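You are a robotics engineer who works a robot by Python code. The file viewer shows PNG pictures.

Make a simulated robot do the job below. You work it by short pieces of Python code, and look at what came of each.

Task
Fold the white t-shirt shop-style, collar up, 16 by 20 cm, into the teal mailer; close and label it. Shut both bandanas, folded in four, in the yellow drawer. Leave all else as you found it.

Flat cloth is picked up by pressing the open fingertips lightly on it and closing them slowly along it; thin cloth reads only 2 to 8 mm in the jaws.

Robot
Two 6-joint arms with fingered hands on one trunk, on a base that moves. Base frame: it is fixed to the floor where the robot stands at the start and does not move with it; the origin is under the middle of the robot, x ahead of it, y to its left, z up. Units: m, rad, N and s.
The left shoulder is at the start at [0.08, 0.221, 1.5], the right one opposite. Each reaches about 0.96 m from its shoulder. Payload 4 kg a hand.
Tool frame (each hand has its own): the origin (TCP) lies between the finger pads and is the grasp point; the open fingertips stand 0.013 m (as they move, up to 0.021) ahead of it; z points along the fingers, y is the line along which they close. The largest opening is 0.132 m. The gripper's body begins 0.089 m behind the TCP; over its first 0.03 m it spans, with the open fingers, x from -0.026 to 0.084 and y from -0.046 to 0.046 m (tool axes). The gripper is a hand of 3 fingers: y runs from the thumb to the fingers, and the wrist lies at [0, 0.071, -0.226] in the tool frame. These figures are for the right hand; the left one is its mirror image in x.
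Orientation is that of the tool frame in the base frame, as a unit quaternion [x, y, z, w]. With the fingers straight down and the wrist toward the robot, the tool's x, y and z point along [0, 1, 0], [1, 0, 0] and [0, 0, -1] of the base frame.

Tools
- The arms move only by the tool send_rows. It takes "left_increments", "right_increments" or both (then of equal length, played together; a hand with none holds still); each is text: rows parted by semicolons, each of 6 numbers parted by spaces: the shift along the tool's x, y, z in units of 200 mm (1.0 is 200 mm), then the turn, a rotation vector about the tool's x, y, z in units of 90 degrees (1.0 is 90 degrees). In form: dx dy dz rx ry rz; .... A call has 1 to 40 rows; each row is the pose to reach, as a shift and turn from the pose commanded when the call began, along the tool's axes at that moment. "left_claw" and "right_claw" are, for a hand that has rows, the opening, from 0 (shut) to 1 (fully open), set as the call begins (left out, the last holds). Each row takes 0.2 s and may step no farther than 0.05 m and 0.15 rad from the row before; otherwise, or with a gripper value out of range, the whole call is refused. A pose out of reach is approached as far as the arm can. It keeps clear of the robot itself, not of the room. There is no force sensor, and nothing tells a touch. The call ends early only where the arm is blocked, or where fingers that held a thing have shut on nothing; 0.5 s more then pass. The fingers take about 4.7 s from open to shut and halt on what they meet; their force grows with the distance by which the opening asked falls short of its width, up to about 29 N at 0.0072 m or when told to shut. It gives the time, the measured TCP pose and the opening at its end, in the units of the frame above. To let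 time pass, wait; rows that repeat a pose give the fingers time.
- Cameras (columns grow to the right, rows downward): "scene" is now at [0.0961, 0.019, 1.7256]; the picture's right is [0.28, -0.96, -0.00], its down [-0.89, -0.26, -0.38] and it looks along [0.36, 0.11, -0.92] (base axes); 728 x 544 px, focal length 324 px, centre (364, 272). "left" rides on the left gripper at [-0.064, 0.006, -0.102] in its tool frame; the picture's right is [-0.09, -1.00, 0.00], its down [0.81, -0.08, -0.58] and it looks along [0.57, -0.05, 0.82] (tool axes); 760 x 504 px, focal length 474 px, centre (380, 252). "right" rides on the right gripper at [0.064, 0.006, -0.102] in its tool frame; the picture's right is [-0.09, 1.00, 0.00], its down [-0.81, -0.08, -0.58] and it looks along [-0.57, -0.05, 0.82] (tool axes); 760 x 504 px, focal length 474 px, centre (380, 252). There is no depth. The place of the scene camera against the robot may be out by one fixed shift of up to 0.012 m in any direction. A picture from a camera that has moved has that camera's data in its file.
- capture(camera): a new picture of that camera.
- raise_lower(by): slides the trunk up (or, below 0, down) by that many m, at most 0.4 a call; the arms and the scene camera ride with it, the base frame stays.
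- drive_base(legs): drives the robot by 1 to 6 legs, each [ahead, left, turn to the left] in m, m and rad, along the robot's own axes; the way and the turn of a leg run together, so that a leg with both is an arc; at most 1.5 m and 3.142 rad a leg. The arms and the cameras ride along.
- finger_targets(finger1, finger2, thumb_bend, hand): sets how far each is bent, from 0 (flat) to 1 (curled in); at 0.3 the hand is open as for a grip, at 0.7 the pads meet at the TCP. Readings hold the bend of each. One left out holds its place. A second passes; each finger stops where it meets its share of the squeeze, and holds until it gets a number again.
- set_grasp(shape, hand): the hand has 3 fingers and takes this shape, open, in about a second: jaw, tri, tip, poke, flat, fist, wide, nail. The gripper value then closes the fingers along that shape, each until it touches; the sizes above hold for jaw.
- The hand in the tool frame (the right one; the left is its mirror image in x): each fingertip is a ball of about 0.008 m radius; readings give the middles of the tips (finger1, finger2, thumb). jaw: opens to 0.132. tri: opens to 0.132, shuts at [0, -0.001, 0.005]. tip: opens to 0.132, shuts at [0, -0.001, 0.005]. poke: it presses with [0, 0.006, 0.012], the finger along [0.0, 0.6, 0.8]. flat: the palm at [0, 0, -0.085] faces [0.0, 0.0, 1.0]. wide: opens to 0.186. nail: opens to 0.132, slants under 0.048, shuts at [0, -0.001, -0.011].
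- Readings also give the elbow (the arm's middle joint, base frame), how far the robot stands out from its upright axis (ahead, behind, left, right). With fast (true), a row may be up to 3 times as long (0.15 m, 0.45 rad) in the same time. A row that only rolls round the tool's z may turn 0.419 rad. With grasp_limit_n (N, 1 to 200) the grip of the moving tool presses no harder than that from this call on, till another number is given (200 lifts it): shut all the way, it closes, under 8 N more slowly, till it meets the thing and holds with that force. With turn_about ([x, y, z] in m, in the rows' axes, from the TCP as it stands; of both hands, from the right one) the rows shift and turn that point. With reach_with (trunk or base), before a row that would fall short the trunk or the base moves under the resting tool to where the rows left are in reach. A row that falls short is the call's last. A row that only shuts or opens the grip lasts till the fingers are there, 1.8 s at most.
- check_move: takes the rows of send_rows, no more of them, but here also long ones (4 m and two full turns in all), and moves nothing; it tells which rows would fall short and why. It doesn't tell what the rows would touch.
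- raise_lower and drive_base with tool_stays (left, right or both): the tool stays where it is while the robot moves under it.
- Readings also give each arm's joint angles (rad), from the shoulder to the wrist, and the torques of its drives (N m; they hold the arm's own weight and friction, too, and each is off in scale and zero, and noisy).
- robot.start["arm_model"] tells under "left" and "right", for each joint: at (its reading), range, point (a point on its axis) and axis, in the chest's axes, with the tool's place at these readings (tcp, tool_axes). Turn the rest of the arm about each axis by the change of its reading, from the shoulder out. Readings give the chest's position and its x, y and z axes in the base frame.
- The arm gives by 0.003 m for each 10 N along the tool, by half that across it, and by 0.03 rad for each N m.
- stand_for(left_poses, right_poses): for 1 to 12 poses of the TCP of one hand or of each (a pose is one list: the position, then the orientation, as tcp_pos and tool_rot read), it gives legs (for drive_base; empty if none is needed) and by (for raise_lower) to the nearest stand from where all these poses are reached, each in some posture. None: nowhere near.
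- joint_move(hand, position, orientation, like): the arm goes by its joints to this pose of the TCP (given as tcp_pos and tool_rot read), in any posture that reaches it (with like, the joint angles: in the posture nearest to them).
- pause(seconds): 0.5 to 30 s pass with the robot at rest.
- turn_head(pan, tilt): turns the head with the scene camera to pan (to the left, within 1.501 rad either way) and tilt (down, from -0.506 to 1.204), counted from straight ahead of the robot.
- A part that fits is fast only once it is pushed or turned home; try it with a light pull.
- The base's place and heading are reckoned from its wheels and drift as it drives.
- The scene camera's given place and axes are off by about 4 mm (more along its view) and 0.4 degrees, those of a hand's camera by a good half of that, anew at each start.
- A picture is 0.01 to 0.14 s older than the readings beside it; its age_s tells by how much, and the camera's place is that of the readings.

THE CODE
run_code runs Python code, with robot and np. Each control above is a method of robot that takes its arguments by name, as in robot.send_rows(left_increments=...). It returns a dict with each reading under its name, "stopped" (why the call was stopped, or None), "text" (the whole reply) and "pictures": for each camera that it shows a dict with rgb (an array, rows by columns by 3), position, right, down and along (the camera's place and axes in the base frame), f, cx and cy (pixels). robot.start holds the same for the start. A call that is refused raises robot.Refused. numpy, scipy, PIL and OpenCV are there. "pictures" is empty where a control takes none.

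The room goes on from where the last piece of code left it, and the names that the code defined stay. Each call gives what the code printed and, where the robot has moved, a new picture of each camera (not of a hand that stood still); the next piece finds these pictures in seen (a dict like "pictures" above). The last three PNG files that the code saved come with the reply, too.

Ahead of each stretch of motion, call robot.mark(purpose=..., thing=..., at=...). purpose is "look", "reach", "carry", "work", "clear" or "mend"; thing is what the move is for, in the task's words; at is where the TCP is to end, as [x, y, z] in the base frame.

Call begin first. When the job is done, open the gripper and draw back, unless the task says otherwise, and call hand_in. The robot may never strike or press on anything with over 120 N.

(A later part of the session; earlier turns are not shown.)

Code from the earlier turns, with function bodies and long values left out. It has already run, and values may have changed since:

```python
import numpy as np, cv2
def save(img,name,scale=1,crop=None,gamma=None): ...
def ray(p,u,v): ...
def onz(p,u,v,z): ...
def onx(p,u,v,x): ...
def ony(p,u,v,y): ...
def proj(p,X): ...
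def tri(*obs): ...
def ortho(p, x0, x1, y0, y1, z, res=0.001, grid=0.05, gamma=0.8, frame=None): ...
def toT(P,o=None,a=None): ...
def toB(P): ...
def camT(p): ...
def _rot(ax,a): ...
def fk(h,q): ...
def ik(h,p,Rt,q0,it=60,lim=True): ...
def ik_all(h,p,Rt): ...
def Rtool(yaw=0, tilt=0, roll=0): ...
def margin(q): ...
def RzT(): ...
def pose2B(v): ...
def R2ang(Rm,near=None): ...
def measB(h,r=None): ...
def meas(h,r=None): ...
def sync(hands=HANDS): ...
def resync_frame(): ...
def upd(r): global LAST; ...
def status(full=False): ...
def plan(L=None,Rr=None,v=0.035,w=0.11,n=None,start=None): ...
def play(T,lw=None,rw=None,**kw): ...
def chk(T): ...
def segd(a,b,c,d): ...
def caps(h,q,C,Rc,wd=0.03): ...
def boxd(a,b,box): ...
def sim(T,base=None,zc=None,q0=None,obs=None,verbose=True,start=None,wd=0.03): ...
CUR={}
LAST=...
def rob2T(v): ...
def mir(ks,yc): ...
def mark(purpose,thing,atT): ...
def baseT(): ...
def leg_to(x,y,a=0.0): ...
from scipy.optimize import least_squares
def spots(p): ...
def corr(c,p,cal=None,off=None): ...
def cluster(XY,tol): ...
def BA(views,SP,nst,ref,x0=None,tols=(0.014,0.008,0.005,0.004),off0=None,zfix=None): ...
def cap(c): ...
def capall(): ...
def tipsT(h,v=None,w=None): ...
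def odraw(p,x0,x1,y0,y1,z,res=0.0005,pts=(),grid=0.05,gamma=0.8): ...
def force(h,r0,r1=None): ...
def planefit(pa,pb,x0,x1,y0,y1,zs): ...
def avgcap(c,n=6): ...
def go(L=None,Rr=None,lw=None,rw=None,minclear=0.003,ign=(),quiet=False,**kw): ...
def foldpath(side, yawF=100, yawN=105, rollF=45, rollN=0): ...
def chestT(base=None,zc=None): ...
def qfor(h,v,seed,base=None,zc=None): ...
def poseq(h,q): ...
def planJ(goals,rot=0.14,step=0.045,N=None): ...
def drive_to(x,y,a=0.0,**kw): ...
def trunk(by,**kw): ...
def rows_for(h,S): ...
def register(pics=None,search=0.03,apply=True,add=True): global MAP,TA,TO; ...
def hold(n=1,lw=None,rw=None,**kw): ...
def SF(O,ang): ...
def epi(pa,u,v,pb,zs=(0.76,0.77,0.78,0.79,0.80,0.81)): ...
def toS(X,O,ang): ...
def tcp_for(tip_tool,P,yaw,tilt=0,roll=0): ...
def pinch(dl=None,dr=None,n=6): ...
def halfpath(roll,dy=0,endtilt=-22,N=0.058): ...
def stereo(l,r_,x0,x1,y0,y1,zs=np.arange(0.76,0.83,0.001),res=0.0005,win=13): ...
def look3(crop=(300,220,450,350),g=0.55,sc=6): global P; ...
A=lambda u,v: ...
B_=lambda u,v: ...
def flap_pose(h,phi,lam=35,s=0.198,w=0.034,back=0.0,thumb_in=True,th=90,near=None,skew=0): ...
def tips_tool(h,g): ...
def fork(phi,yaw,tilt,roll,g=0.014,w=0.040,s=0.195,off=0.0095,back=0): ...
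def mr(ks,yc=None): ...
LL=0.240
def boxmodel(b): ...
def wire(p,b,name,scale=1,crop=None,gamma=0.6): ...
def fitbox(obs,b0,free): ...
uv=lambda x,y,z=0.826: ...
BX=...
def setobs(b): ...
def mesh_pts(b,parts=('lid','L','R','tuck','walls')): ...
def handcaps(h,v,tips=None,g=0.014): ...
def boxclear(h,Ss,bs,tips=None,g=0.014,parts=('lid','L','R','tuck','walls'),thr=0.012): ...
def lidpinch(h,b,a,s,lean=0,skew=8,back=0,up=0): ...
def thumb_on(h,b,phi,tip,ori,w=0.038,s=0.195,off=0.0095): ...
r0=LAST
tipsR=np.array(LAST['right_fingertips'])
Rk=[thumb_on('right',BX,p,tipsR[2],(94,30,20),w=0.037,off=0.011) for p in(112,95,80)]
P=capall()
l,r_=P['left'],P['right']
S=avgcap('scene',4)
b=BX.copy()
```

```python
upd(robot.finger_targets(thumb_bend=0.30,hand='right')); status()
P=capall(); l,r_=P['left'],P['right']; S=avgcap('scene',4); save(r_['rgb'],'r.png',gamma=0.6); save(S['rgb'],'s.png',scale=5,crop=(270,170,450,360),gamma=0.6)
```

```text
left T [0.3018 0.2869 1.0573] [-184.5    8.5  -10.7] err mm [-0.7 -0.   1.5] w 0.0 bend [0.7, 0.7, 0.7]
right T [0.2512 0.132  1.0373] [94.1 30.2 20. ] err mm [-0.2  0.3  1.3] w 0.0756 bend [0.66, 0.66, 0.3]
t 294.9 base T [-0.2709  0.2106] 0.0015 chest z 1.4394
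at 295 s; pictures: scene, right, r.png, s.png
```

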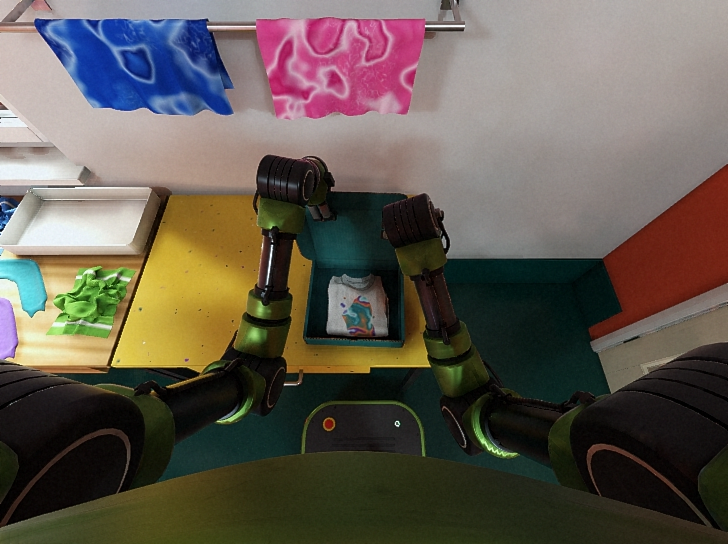

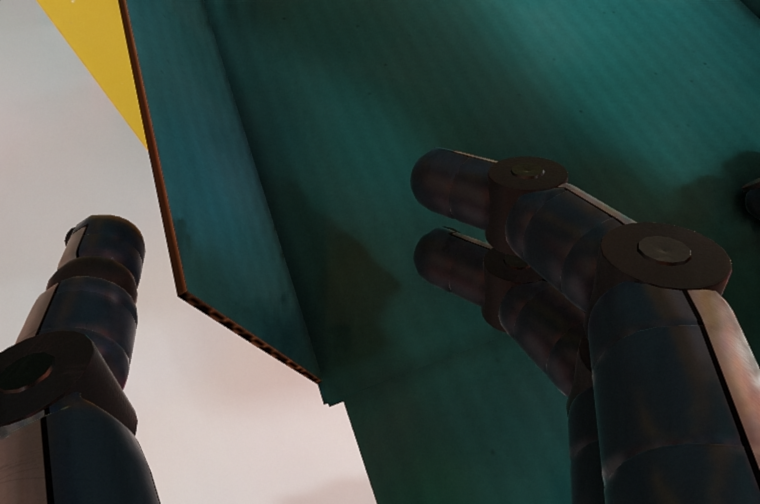

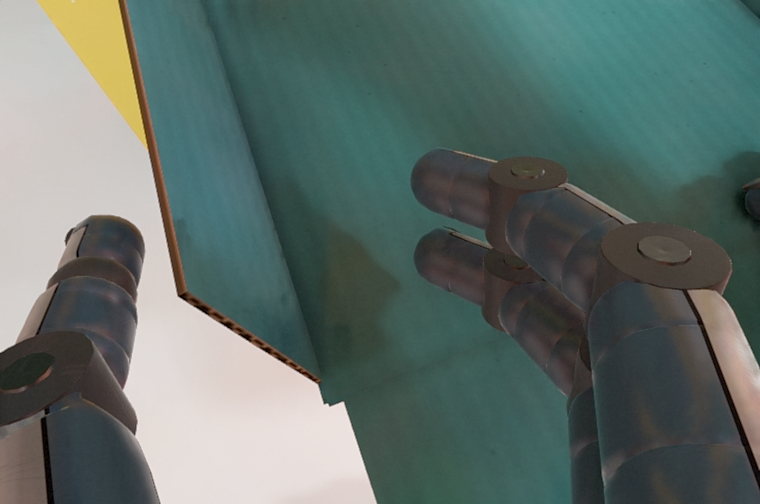

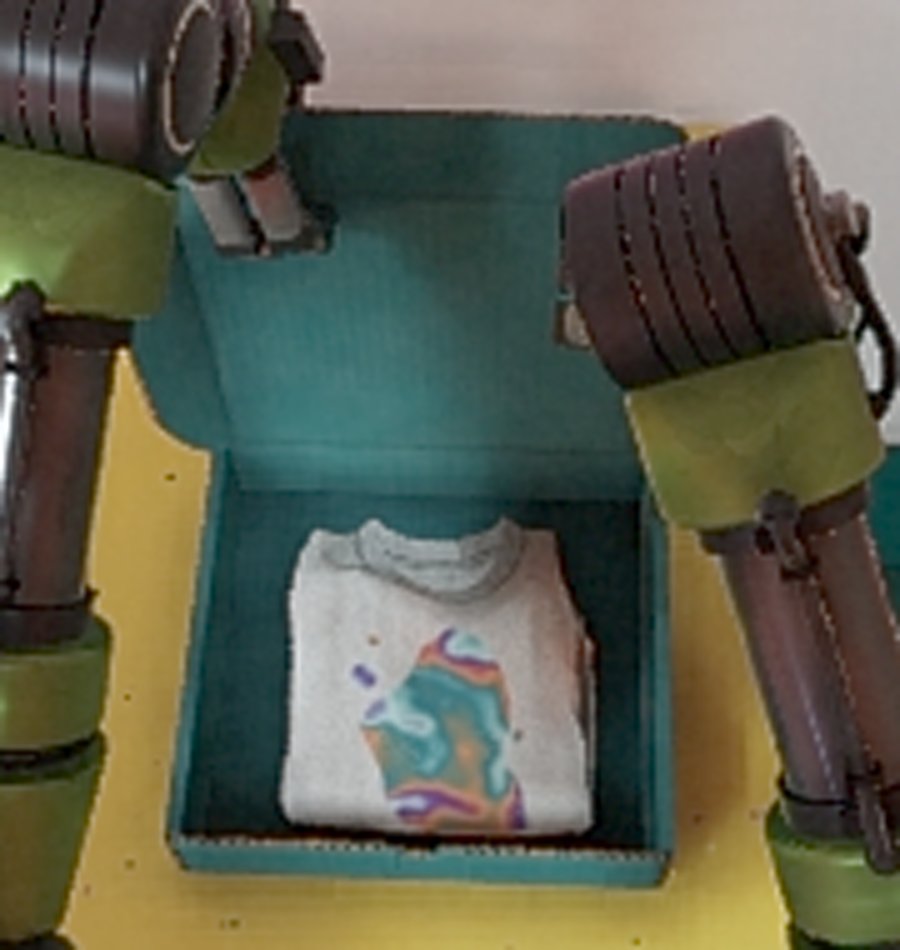

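```python
sp=lambda u,v,x0=270,y0=170,k=5:(S,x0+(u+0.5)/k-0.5,y0+(v+0.5)/k-0.5)
BX=fitbox([('tipR',r_,182,294),('rootR',r_,319,382),('topR',r_,329,405),('frontR',*sp(672,857)),('frontL',*sp(167,836)),('notch',*sp(418,846)),('backL',*sp(212,436)),('kneeL',*sp(152,400))],BX,[0,1,2,3,4,5])
wire(S,BX,'ws.png',5,(270,170,450,360)); wire(r_,BX,'wr.png')
```

```text
box [ 0.3027  0.224  -2.998  89.4085 59.2439 66.8594  0.    ] res mm [[0.6, 1.1], [0.6, 2.4], [-0.4, 2.2], [2.3, 0.2], [-3.3, -1.0], [-0.1, -0.1], [1.8, -1.1], [-2.0, 3.3]]
at 295 s; pictures: ws.png, wr.png
```

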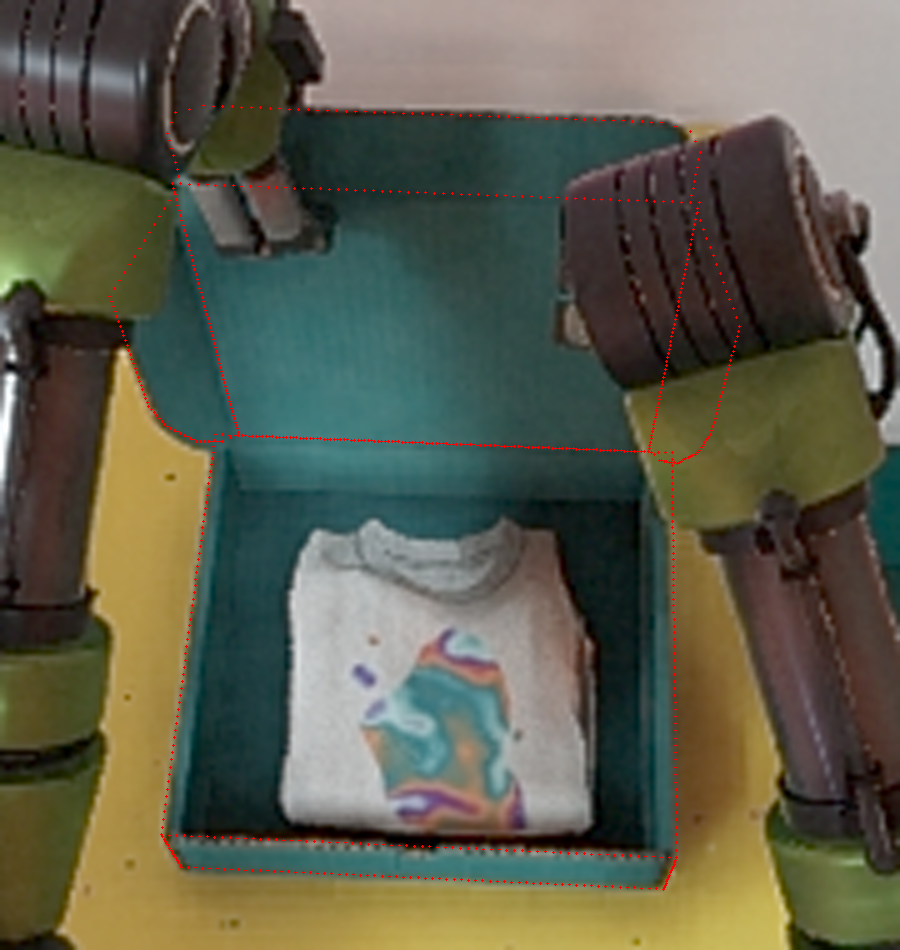

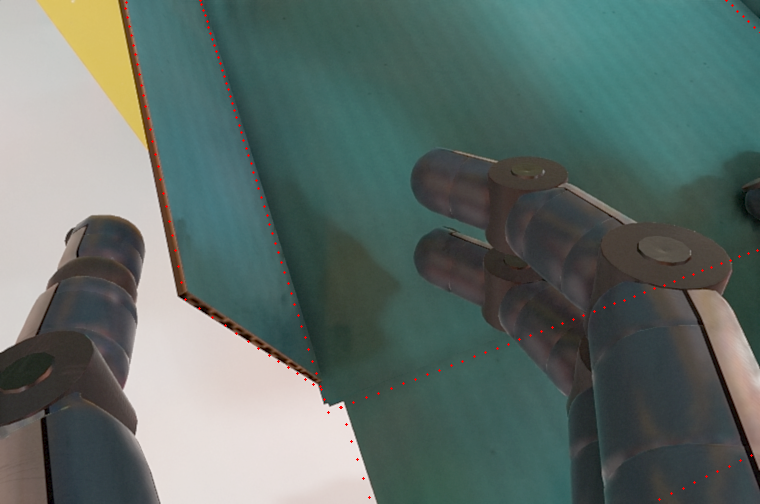

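```python
BX[4]=63; BX[6]=-4
def tuckpinch(b,phi,tilt,a=0.062,w=0.040,lean=10):
    b=np.array(b,float); b[6]=phi; M=boxmodel(b)
    t=np.radians(tilt); la=np.radians(lean)
    z0=-np.cos(t)*M['e']+np.sin(t)*M['o']; y=-np.cos(t)*M['o']-np.sin(t)*M['e']
    z=np.cos(la)*z0-np.sin(la)*M['ey']
    p=M['H']+LL*M['e']+a*M['ey']+w*M['dt']-0.005*z
    return np.r_[p,R2ang(np.c_[np.cross(y,z),y,z],[-180,0,0])]
def probe(h,b,phi,ori,s=0.2,w=0.018,off=0.0095):
    k='L' if h=='left' else 'R'; b=np.array(b,float); b[4 if k=='L' else 5]=phi; M=boxmodel(b)
    Rm=Rtool(*ori); tt=tips_tool(h,0.0); i=np.argmin(tt[:2]@Rm.T@M['n'+k])
    return np.r_[M['C'+k]+s*M['e']+w*M['d'+k]+off*M['n'+k]-Rm@tt[i],ori]
tipsR=np.array(LAST['right_fingertips'])
c=CUR['right']; zt=Rtool(*c[3:])[:,2]
rs=probe('right',BX,67,(166,15,48),off=0.045); print(rs)
Rk=[np.r_[c[:3]-0.06*zt,c[3:]],[0.215,0.04,1.085,125,24,32],rs]
Ta=plan(None,Rk); qa,_,_=sim(Ta,wd=0.07); boxclear('right',Ta['right'],BX,tips=tipsR); boxclear('right',Ta['right'][-5:],BX,g=0.03)
for lean in(10,25):
    phs=[-4,10,25,40,55,70]; tl=[8,26,38,49,58,64]
    Lk=[tuckpinch(BX,p,t,lean=lean if i else 10) for i,(p,t) in enumerate(zip(phs,tl))]; print(np.round(Lk,3))
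    Tb=plan(Lk,None); qb,_,_=sim(Tb,q0=qa)
```

```text
[  0.2962   0.0402   1.02   166.      15.      48.    ]
rows 16
  right {'err': 0.007, 'marg': 0.0, 'dq': 0.129, 'j4': 1.976, 'at': (1, 6)} q [ 0.24  0.01  0.    1.98  0.59 -1.12 -2.69]
  clear {}
right near box: {}
right near box: {}
[[   0.305    0.287    1.111 -184.483    7.923  -10.536]
 [   0.294    0.287    1.11  -188.228   25.54   -12.576]
 [   0.283    0.288    1.106 -191.561   37.183  -14.95 ]
 [   0.274    0.288    1.1   -195.83    47.712  -18.422]
 [   0.266    0.289    1.091 -200.975   56.127  -22.955]
 [   0.261    0.289    1.081 -205.909   61.552  -27.497]]
rows 13
  left {'err': 0.0, 'marg': 0.096, 'dq': 0.527, 'j4': 2.079, 'at': (3, 7)} q [-0.39 -0.38  0.    2.17 -1.76 -0.19 -1.35]
  clear {}
[[   0.305    0.287    1.111 -184.483    7.923  -10.536]
 [   0.294    0.289    1.109 -194.823   22.521  -28.676]
 [   0.284    0.289    1.106 -201.702   32.85   -32.518]
 [   0.274    0.29     1.099 -209.668   41.84   -37.947]
 [   0.267    0.29     1.091 -218.068   48.621  -44.398]
 [   0.262    0.29     1.081 -225.009   52.695  -50.086]]
rows 15
  left {'err': 0.427, 'marg': 0.0, 'dq': 0.294, 'j4': 2.079, 'at': (7, 7)} q [ 0.14 -0.3   0.    2.19  1.58 -0.51 -3.  ]
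  clear {}
at 295 s; pictures: none, as the robot has not moved
```

```python
Rk=[np.r_[c[:3]-0.055*zt,100,38,22],[0.215,0.04,1.075,128,28,32],rs]
Ta=plan(None,Rk); qa,_,_=sim(Ta,wd=0.07); boxclear('right',Ta['right'],BX,tips=tipsR)
def tuckthumb(b,phi,ori,tip=(0,-0.0095,0.004),a=0.062,w=0.040,off=0.0095):
    b=np.array(b,float); b[6]=phi; M=boxmodel(b)
    return np.r_[M['H']+LL*M['e']+a*M['ey']+w*M['dt']+off*M['nt']-Rtool(*ori)@np.array(tip),ori]
for leans in([10,5,0,-5,-8,-10],[0,-4,-8,-12,-14,-15]):
    phs=[-4,10,25,40,55,70]; tl=[8,25,36,45,51,55]
    Lk=[tuckpinch(BX,p,t,lean=le) for p,t,le in zip(phs,tl,leans)]; print(np.round(Lk[-1],3))
    Lk2=[tuckthumb(BX,p,Lk[-1][3:]) for p in(90,115,140)]
    Tb=plan(Lk+Lk2,None); qb,_,_=sim(Tb,q0=qa)
    bs=np.tile(BX,(3,1)); bs[:,6]=[90,115,140]; boxclear('left',Lk2,bs,tips=[[-0.012,0.06,0.005],[0.012,0.06,0.005],[0,-0.0095,0.004]])
```

```text
rows 15
  right {'err': 0.0, 'marg': 0.11, 'dq': 0.155, 'j4': 1.976, 'at': (5, 4)} q [ 0.24  0.01  0.    1.98  0.59 -1.12 -2.69]
  clear {}
right near box: {}
[   0.262    0.287    1.082 -170.784   55.131   13.238]
rows 14
  left {'err': 0.0, 'marg': 0.096, 'dq': 0.213, 'j4': 2.049, 'at': (3, 7)} q [-0.65 -0.26  0.    2.05 -1.47 -0.73 -1.89]
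  clear {}
left near box: {'thtip-tuck': (0.0002, 0), 'thd-tuck': (0.0098, 2)}
[   0.262    0.287    1.082 -163.915   54.034   21.661]
rows 14
  left {'err': 0.0, 'marg': 0.054, 'dq': 0.179, 'j4': 2.01, 'at': (2, 7)} q [-0.7  -0.22  0.    2.01 -1.52 -0.84 -1.92]
  clear {}
left near box: {'thtip-tuck': (0.0002, 0), 'thd-tuck': (0.0095, 2)}
at 295 s; pictures: none, as the robot has not moved
```

```python
leans=[10,5,0,-5,-8,-10]; LkT=[tuckpinch(BX,p,t,lean=le) for p,t,le in zip(phs,tl,leans)]
Ta=plan(None,Rk); N=len(Ta['right']); c=CUR['left'].copy()
u=np.clip((np.arange(1,N+1)-5)/(N-8),0,1); u=u*u*(3-2*u)
Ta['left']=np.array([c+(LkT[0]-c)*a for a in u])
mark('reach','teal mailer',LkT[0][:3])
play(Ta,lw=0.016,rw=0.0,grasp_limit_n=12); status()
P=capall(); l,r_=P['left'],P['right']; wire(l,BX,'wl.png'); wire(r_,BX,'wr.png')
```

```text
left T [0.3042 0.286  1.1123] [-184.4    8.2  -10.7] err mm [-0.9 -0.9  1.5] w 0.0149 bend [0.66, 0.65, 0.66]
right T [0.296  0.0399 1.0214] [166.   15.1  48. ] err mm [-0.2 -0.3  1.4] w 0.0161 bend [0.71, 0.71, 0.58]
t 298.4 base T [-0.271   0.2106] 0.0015 chest z 1.4394
at 299 s; pictures: scene, right, left, wl.png, wr.png
```

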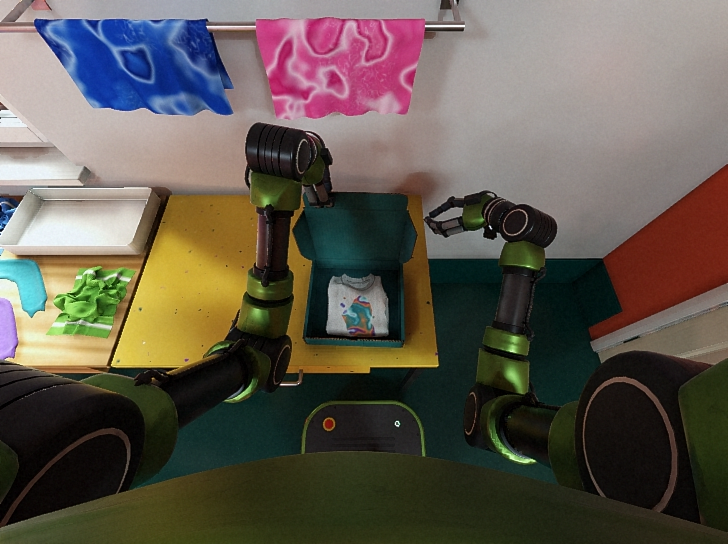

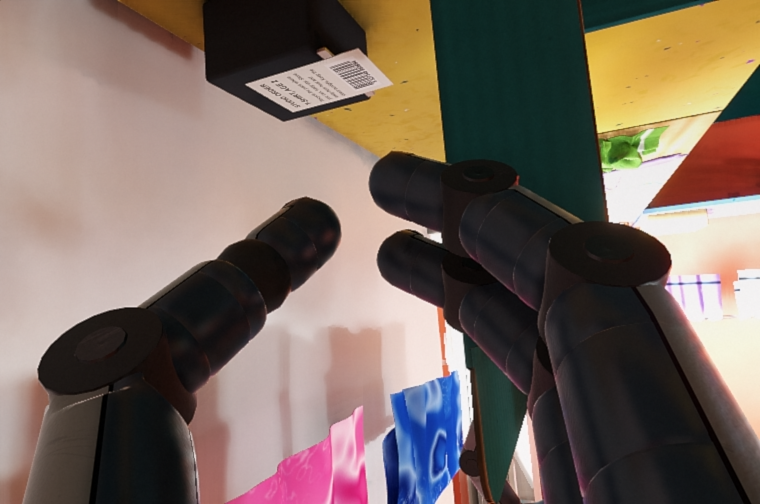

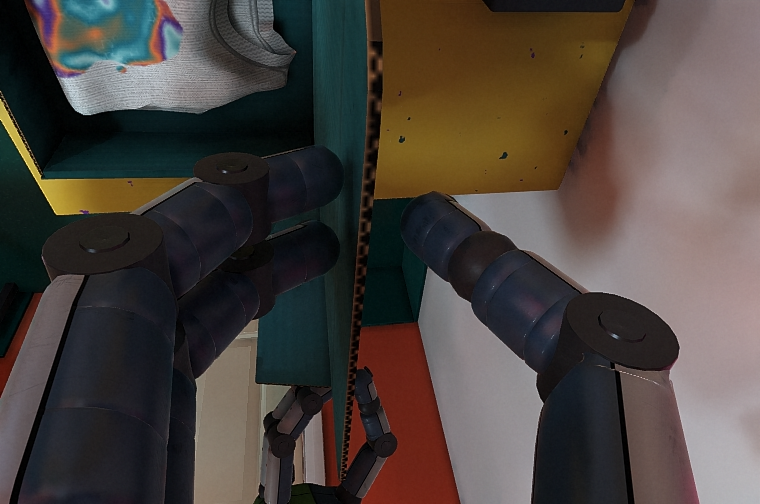

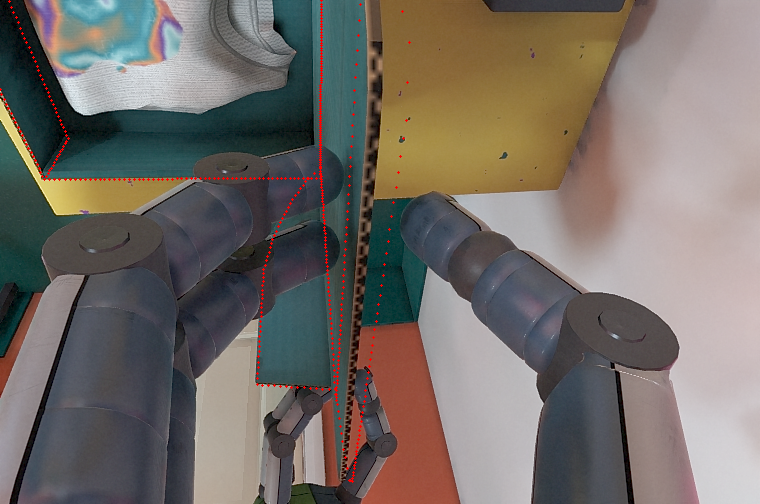

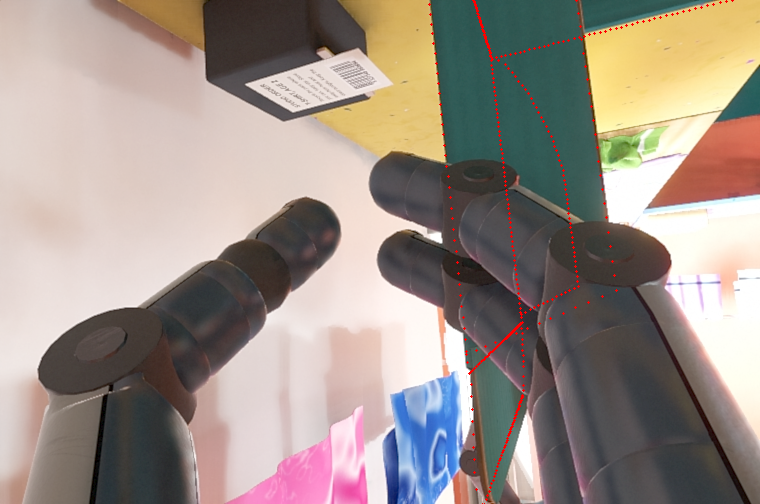

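```python
PL1=dict(P); BX[6]=0
LkT=[tuckpinch(BX,p,t,lean=le) for p,t,le in zip([0,10,25,40,55,70],tl,leans)]
mark('work','teal mailer',LkT[-1][:3])
play({'left':np.array([LkT[0]]*3)},lw=0.0,grasp_limit_n=12); status(); r0=LAST
go(LkT[1:],None,v=0.01,w=0.09,quiet=True); print(force('left',r0))
P=capall(); l,r_=P['left'],P['right']; S=avgcap('scene',4); b=BX.copy(); b[6]=70; wire(l,b,'wl.png'); wire(r_,b,'wr.png'); wire(S,b,'ws.png',5,(270,170,450,360))
```

```text
left T [0.3018 0.286  1.1123] [-184.4    8.   -10.7] err mm [-0.6 -1.   1.4] w 0.0007 bend [0.7, 0.7, 0.71]
right T [0.296  0.04   1.0212] [165.9  15.   47.9] err mm [-0.2 -0.2  1.2] w 0.0 bend [0.72, 0.72, 0.7]
t 300.7 base T [-0.271   0.2106] 0.0015 chest z 1.4394
left T [0.2585 0.2868 1.0917] [-171.1   55.7   13. ] err mm [-3.2 -0.5  9.6] w 0.0022 bend [0.72, 0.72, 0.69]
right T [0.2946 0.0399 1.0217] [166.   15.1  48. ] err mm [-1.5 -0.3  1.7] w 0.0 bend [0.72, 0.72, 0.7]
t 304.0 base T [-0.271   0.2106] 0.0015 chest z 1.4394
[26.7 -6.6 14.1]
at 304 s; pictures: scene, right, left, wl.png, wr.png, ws.png
```

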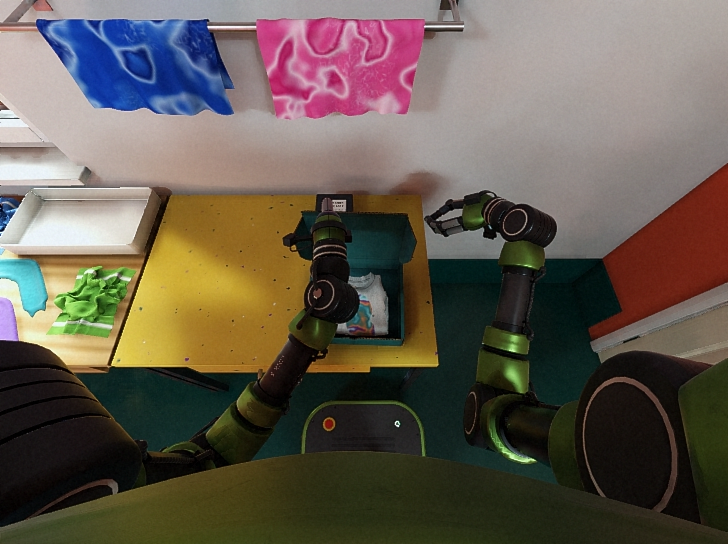

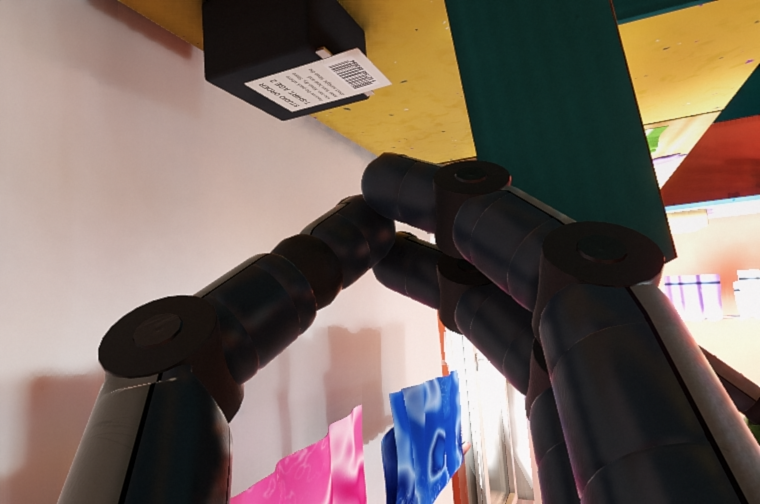

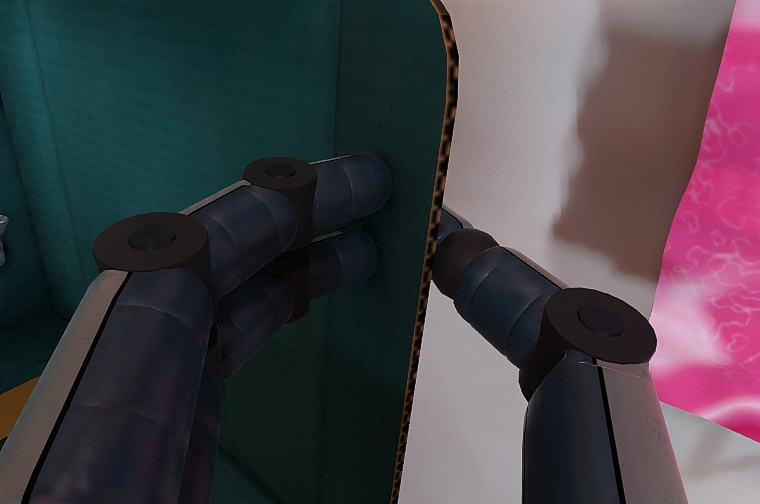

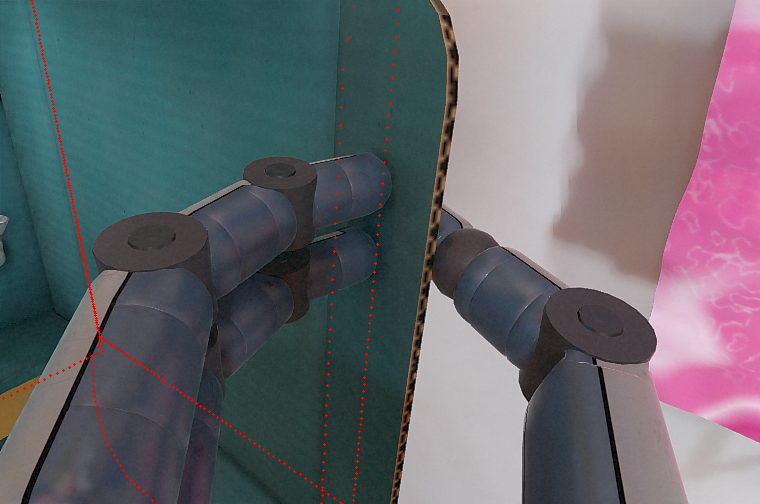

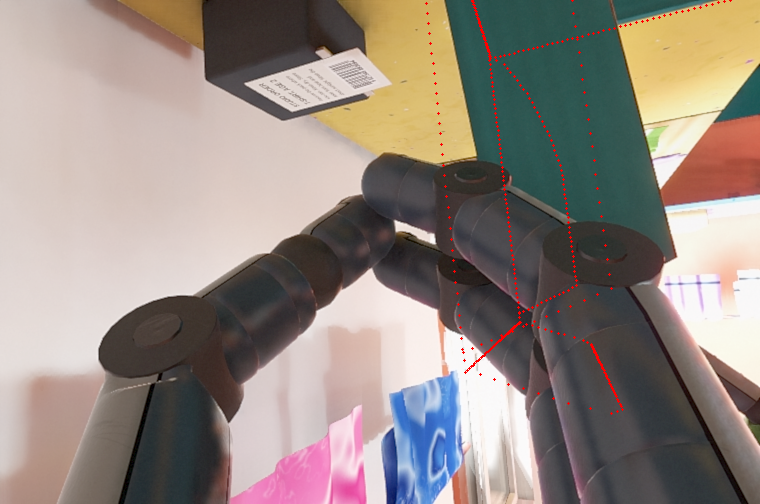

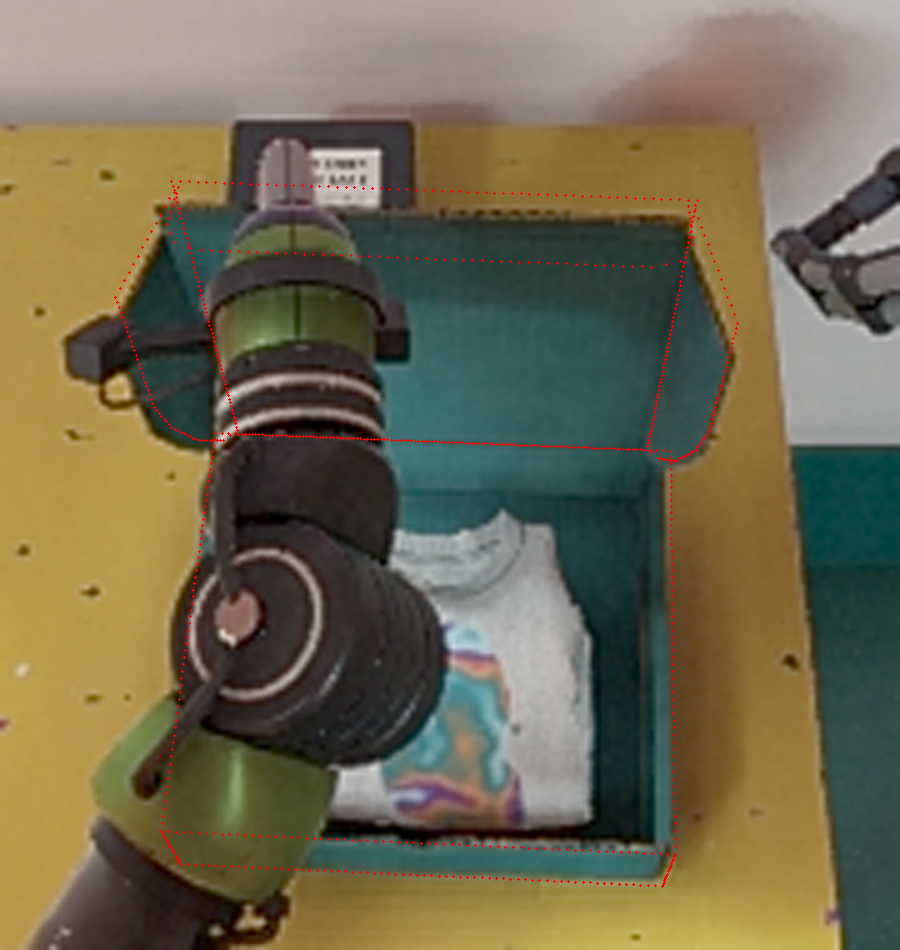

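```python
def line_res(p,A_,B_,u,v):
    d=ray(p,u,v); d=d[1] if isinstance(d,tuple) else d; d=d/np.linalg.norm(d); n=np.cross(d,B_-A_); n/=np.linalg.norm(n)
    return (A_-p['position'])@n*1000
def fitbox2(pts,lines,b0,free):
    def f(x):
        b=np.array(b0,float); b[free]=x; M=boxmodel(b); r=[]
        for k,p,u,v in pts: r+=list((np.array(proj(p,M[k])[:2])-[u,v])*np.linalg.norm(M[k]-p['position'])/p['f']*1000)
        for (k1,k2),p,uvs in lines:
            for u,v in uvs: r.append(line_res(p,M[k1],M[k2],u,v))
        return r
    s=least_squares(f,np.array(b0,float)[free]); b=np.array(b0,float); b[free]=s.x
    print('box',np.round(b,4),'res mm',np.round(s.fun,1).tolist()); return b
b=fitbox2([('tipR',r_,677,258),('frontR',*sp(669,853)),('tipR',*sp(735,358))],[(('CR','topR'),r_,[(444,0),(477,155)]),(('topL','topR'),l,[(340,5),(334,150)]),(('tuckL','tuckR'),l,[(452,70),(398,495)]),(('CL','CR'),l,[(30,0),(85,290)])],np.r_[BX[:6],40],[0,1,2,3,5,6])
wire(l,b,'wl.png'); wire(S,b,'ws.png',5,(270,170,450,360))
print(tipsT('left'),boxmodel(b)['topL'],boxmodel(b)['tuckL']); status(True); print(r0['left_joint torques'],r0['left_joint angles'])
```

```text
box [ 0.3021  0.2304 -2.065  83.8135 63.     61.4124 23.997 ] res mm [-0.8, 1.5, 0.8, -0.8, 0.1, 1.2, -2.2, -2.4, -1.3, -1.5, -0.6, 0.6, 1.6, -3.5]
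[[0.2585 0.2992 1.0889]
 [0.259  0.2752 1.0849]
 [0.2688 0.2873 1.0994]] [0.2807 0.3533 1.0646] [0.2522 0.3313 1.1121]
left T [0.2585 0.2868 1.0917] [-171.1   55.7   13. ] err mm [-3.2 -0.5  9.6] w 0.0022 bend [0.72, 0.72, 0.69]
   q [-0.651, -0.225, 0.0, 2.175, -1.319, -0.75, -2.108] tau [-0.05, -0.04, -1.79, -0.84, 1.43, -0.77, 0.16] tips [[-0.012, 0.0027, 0.0031], [0.0122, 0.005, 0.0027], [-0.0003, -0.0121, 0.0043]]
right T [0.2946 0.0399 1.0217] [166.   15.1  48. ] err mm [-1.5 -0.3  1.7] w 0.0 bend [0.72, 0.72, 0.7]
   q [0.239, 0.023, 0.0, 1.963, 0.597, -1.115, -2.698] tau [-0.91, 9.88, 2.49, 7.17, 0.95, 0.86, 0.03] tips [[0.0122, 0.0028, 0.0055], [-0.0126, 0.0031, 0.0048], [-0.0005, -0.0059, 0.0032]]
t 304.0 base T [-0.271   0.2106] 0.0015 chest z 1.4394
[-0.02, 16.04, -1.27, 5.11, -0.26, 0.51, -0.27] [-0.255, 0.304, 0.0, 2.108, -0.019, -1.543, -2.892]
at 304 s; pictures: wl.png, ws.png
```

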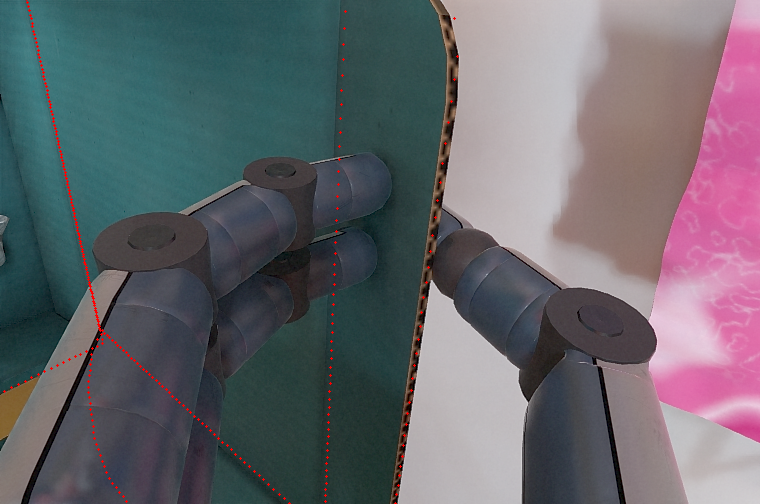

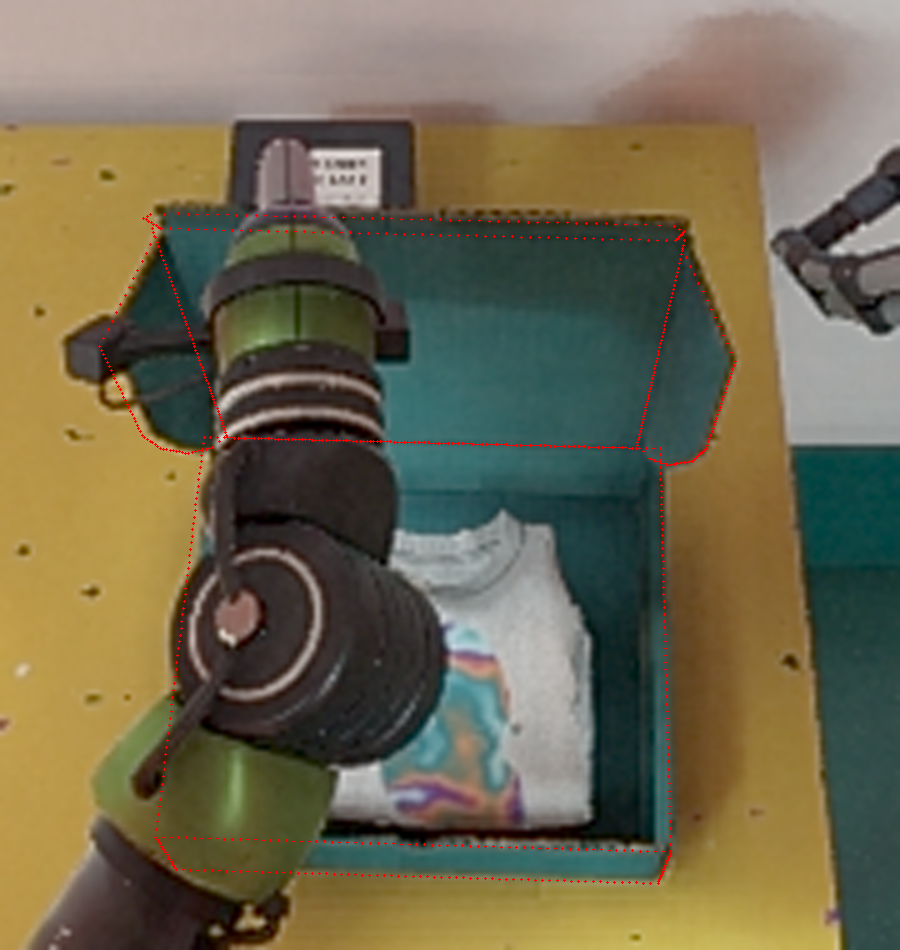

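```python
Lk=[tuckpinch(BX,p,t,lean=-11) for p,t in[(76,58),(82,60)]]
mark('work','teal mailer',Lk[-1][:3])
go(Lk,None,n=[2,2],quiet=True); print(LAST['left_joint torques'])
P=capall(); l,r_=P['left'],P['right']; S=avgcap('scene',4); b=BX.copy(); b[6]=82; wire(l,b,'wl.png'); wire(S,b,'ws.png',5,(270,170,450,360))
```

```text
left T [0.2565 0.2867 1.0828] [-167.    60.3   16.8] err mm [-3.1 -0.7  9.2] w 0.0017 bend [0.73, 0.72, 0.69]
right T [0.2949 0.0401 1.0217] [166.   15.1  48. ] err mm [-1.3 -0.2  1.7] w 0.0 bend [0.72, 0.72, 0.7]
t 305.4 base T [-0.2709  0.2106] 0.0015 chest z 1.4394
[-0.72, 0.74, -1.52, 0.23, 1.5, -0.31, 0.07]
at 306 s; pictures: scene, left, wl.png, ws.png
```

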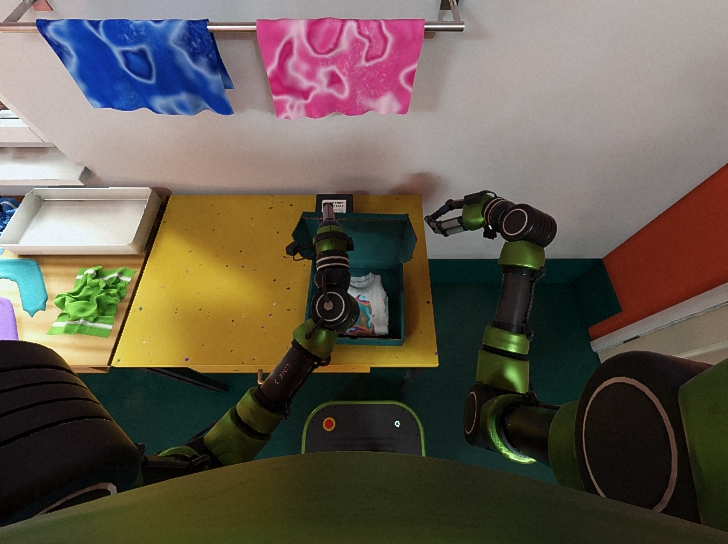

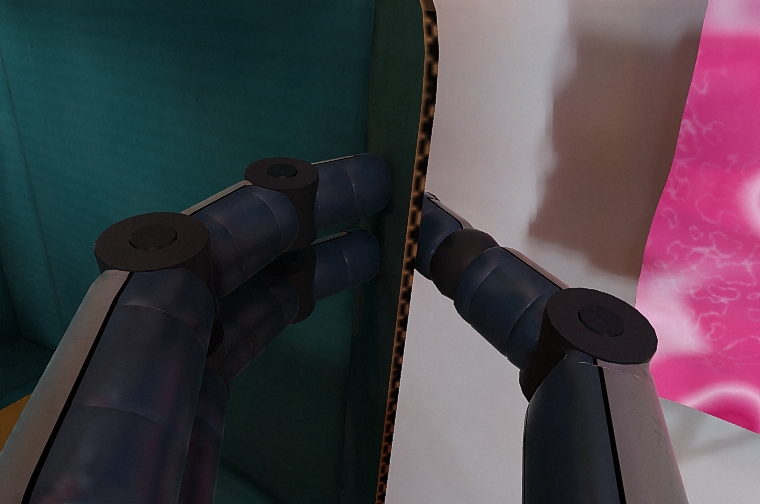

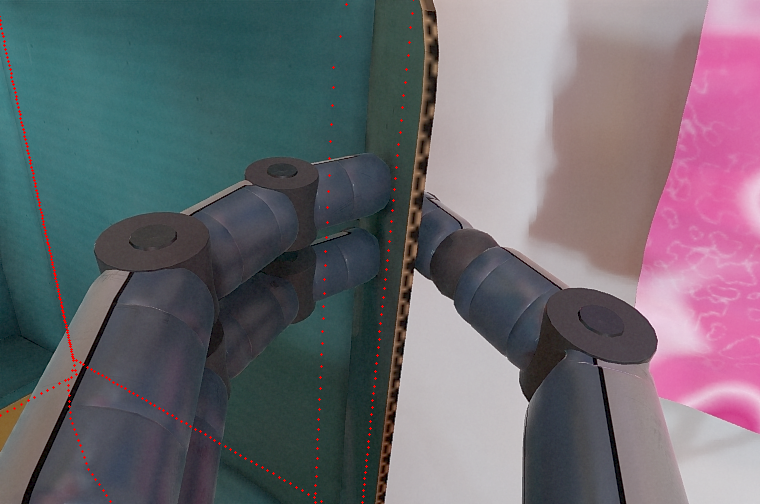

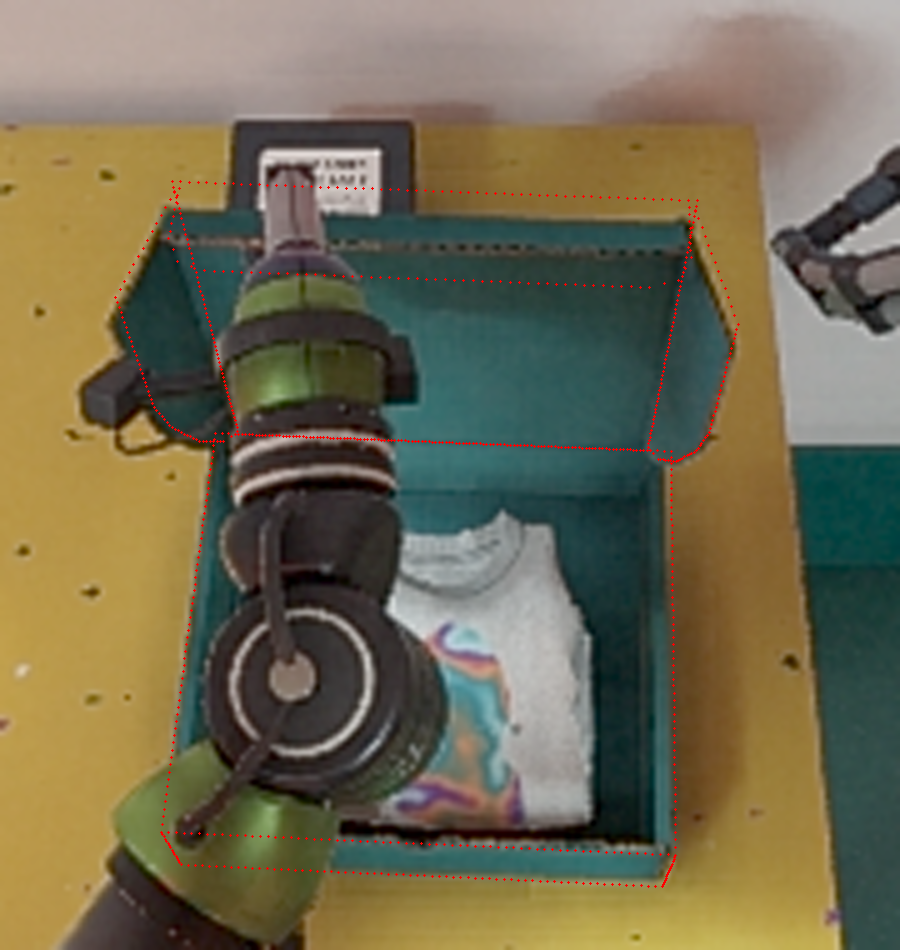

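```python
b=fitbox2([('frontR',*sp(669,853)),('tipR',*sp(735,350)),('topR',*sp(692,222)),('topL',*sp(165,207))],[(('topL','topR'),l,[(375,5),(366,140),(343,490)]),(('tuckL','tuckR'),l,[(431,70),(382,495)])],np.r_[BX[:6],40],[0,1,2,3,5,6])
def tuckcoords(b,h):
    M=boxmodel(b); X=tipsT(h)-(M['H']+LL*M['e']); return np.round(np.c_[X@M['dt'],X@M['nt'],X@M['ey']],4)
print(tuckcoords(b,'left')); wire(l,b,'wl.png')
```

```text
box [ 0.3036  0.2267 -2.802  85.4485 63.     64.9159 47.7105] res mm [1.5, -0.4, 0.2, 0.6, -0.2, 2.9, -1.7, 1.4, -3.2, -3.0, -2.0, -0.3, 0.4]
[[ 0.034  -0.0075  0.07  ]
 [ 0.0292 -0.007   0.0464]
 [ 0.033   0.0075  0.0586]]
at 306 s; pictures: wl.png
```

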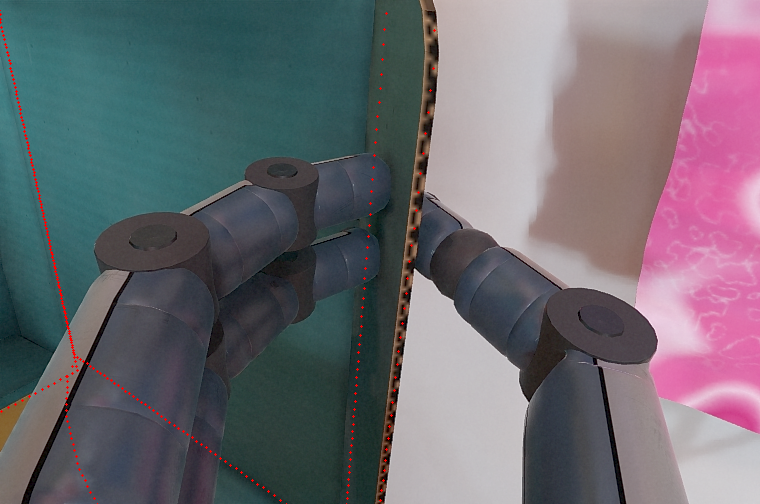

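```python
BX=b.copy(); BX[3]=86.5
Lk=[tuckpinch(BX,p,t,lean=-12,w=0.035,a=0.059) for p,t in[(85,62),(100,66),(114,69)]]
print(CUR['left'],np.round(Lk,3))
mark('work','teal mailer',Lk[-1][:3])
go(Lk,None,v=0.006,w=0.06); print(LAST['left_joint torques'])
P=capall(); l,r_=P['left'],P['right']; S=avgcap('scene',4); b=BX.copy(); b[6]=105; wire(l,b,'wl.png'); wire(S,b,'ws.png',5,(270,170,450,360))
```

```text
[   0.2596    0.2874    1.0736 -166.8397   59.7624   16.8323] [[   0.252    0.287    1.068 -161.182   64.05    22.032]
 [   0.253    0.287    1.059 -157.248   67.709   25.43 ]
 [   0.256    0.287    1.051 -153.425   70.377   28.854]]
rows 8
  left {'err': 0.0, 'marg': 0.471, 'dq': 0.093, 'j4': 1.913, 'at': (0, 4)} q [-0.7  -0.28  0.    1.91 -2.04 -0.87 -1.37]
  clear {}
left T [0.2539 0.2866 1.0577] [-153.    71.3   29.4] err mm [-2.2 -0.5  6.8] w 0.0014 bend [0.71, 0.71, 0.69]
right T [0.2954 0.0402 1.0216] [166.   15.1  48. ] err mm [-0.8 -0.   1.6] w 0.0 bend [0.72, 0.72, 0.7]
t 307.9 base T [-0.2709  0.2106] 0.0015 chest z 1.4394
[-0.56, 1.16, -1.38, 1.77, 0.57, 0.53, -0.07]
at 308 s; pictures: scene, left, wl.png, ws.png
```

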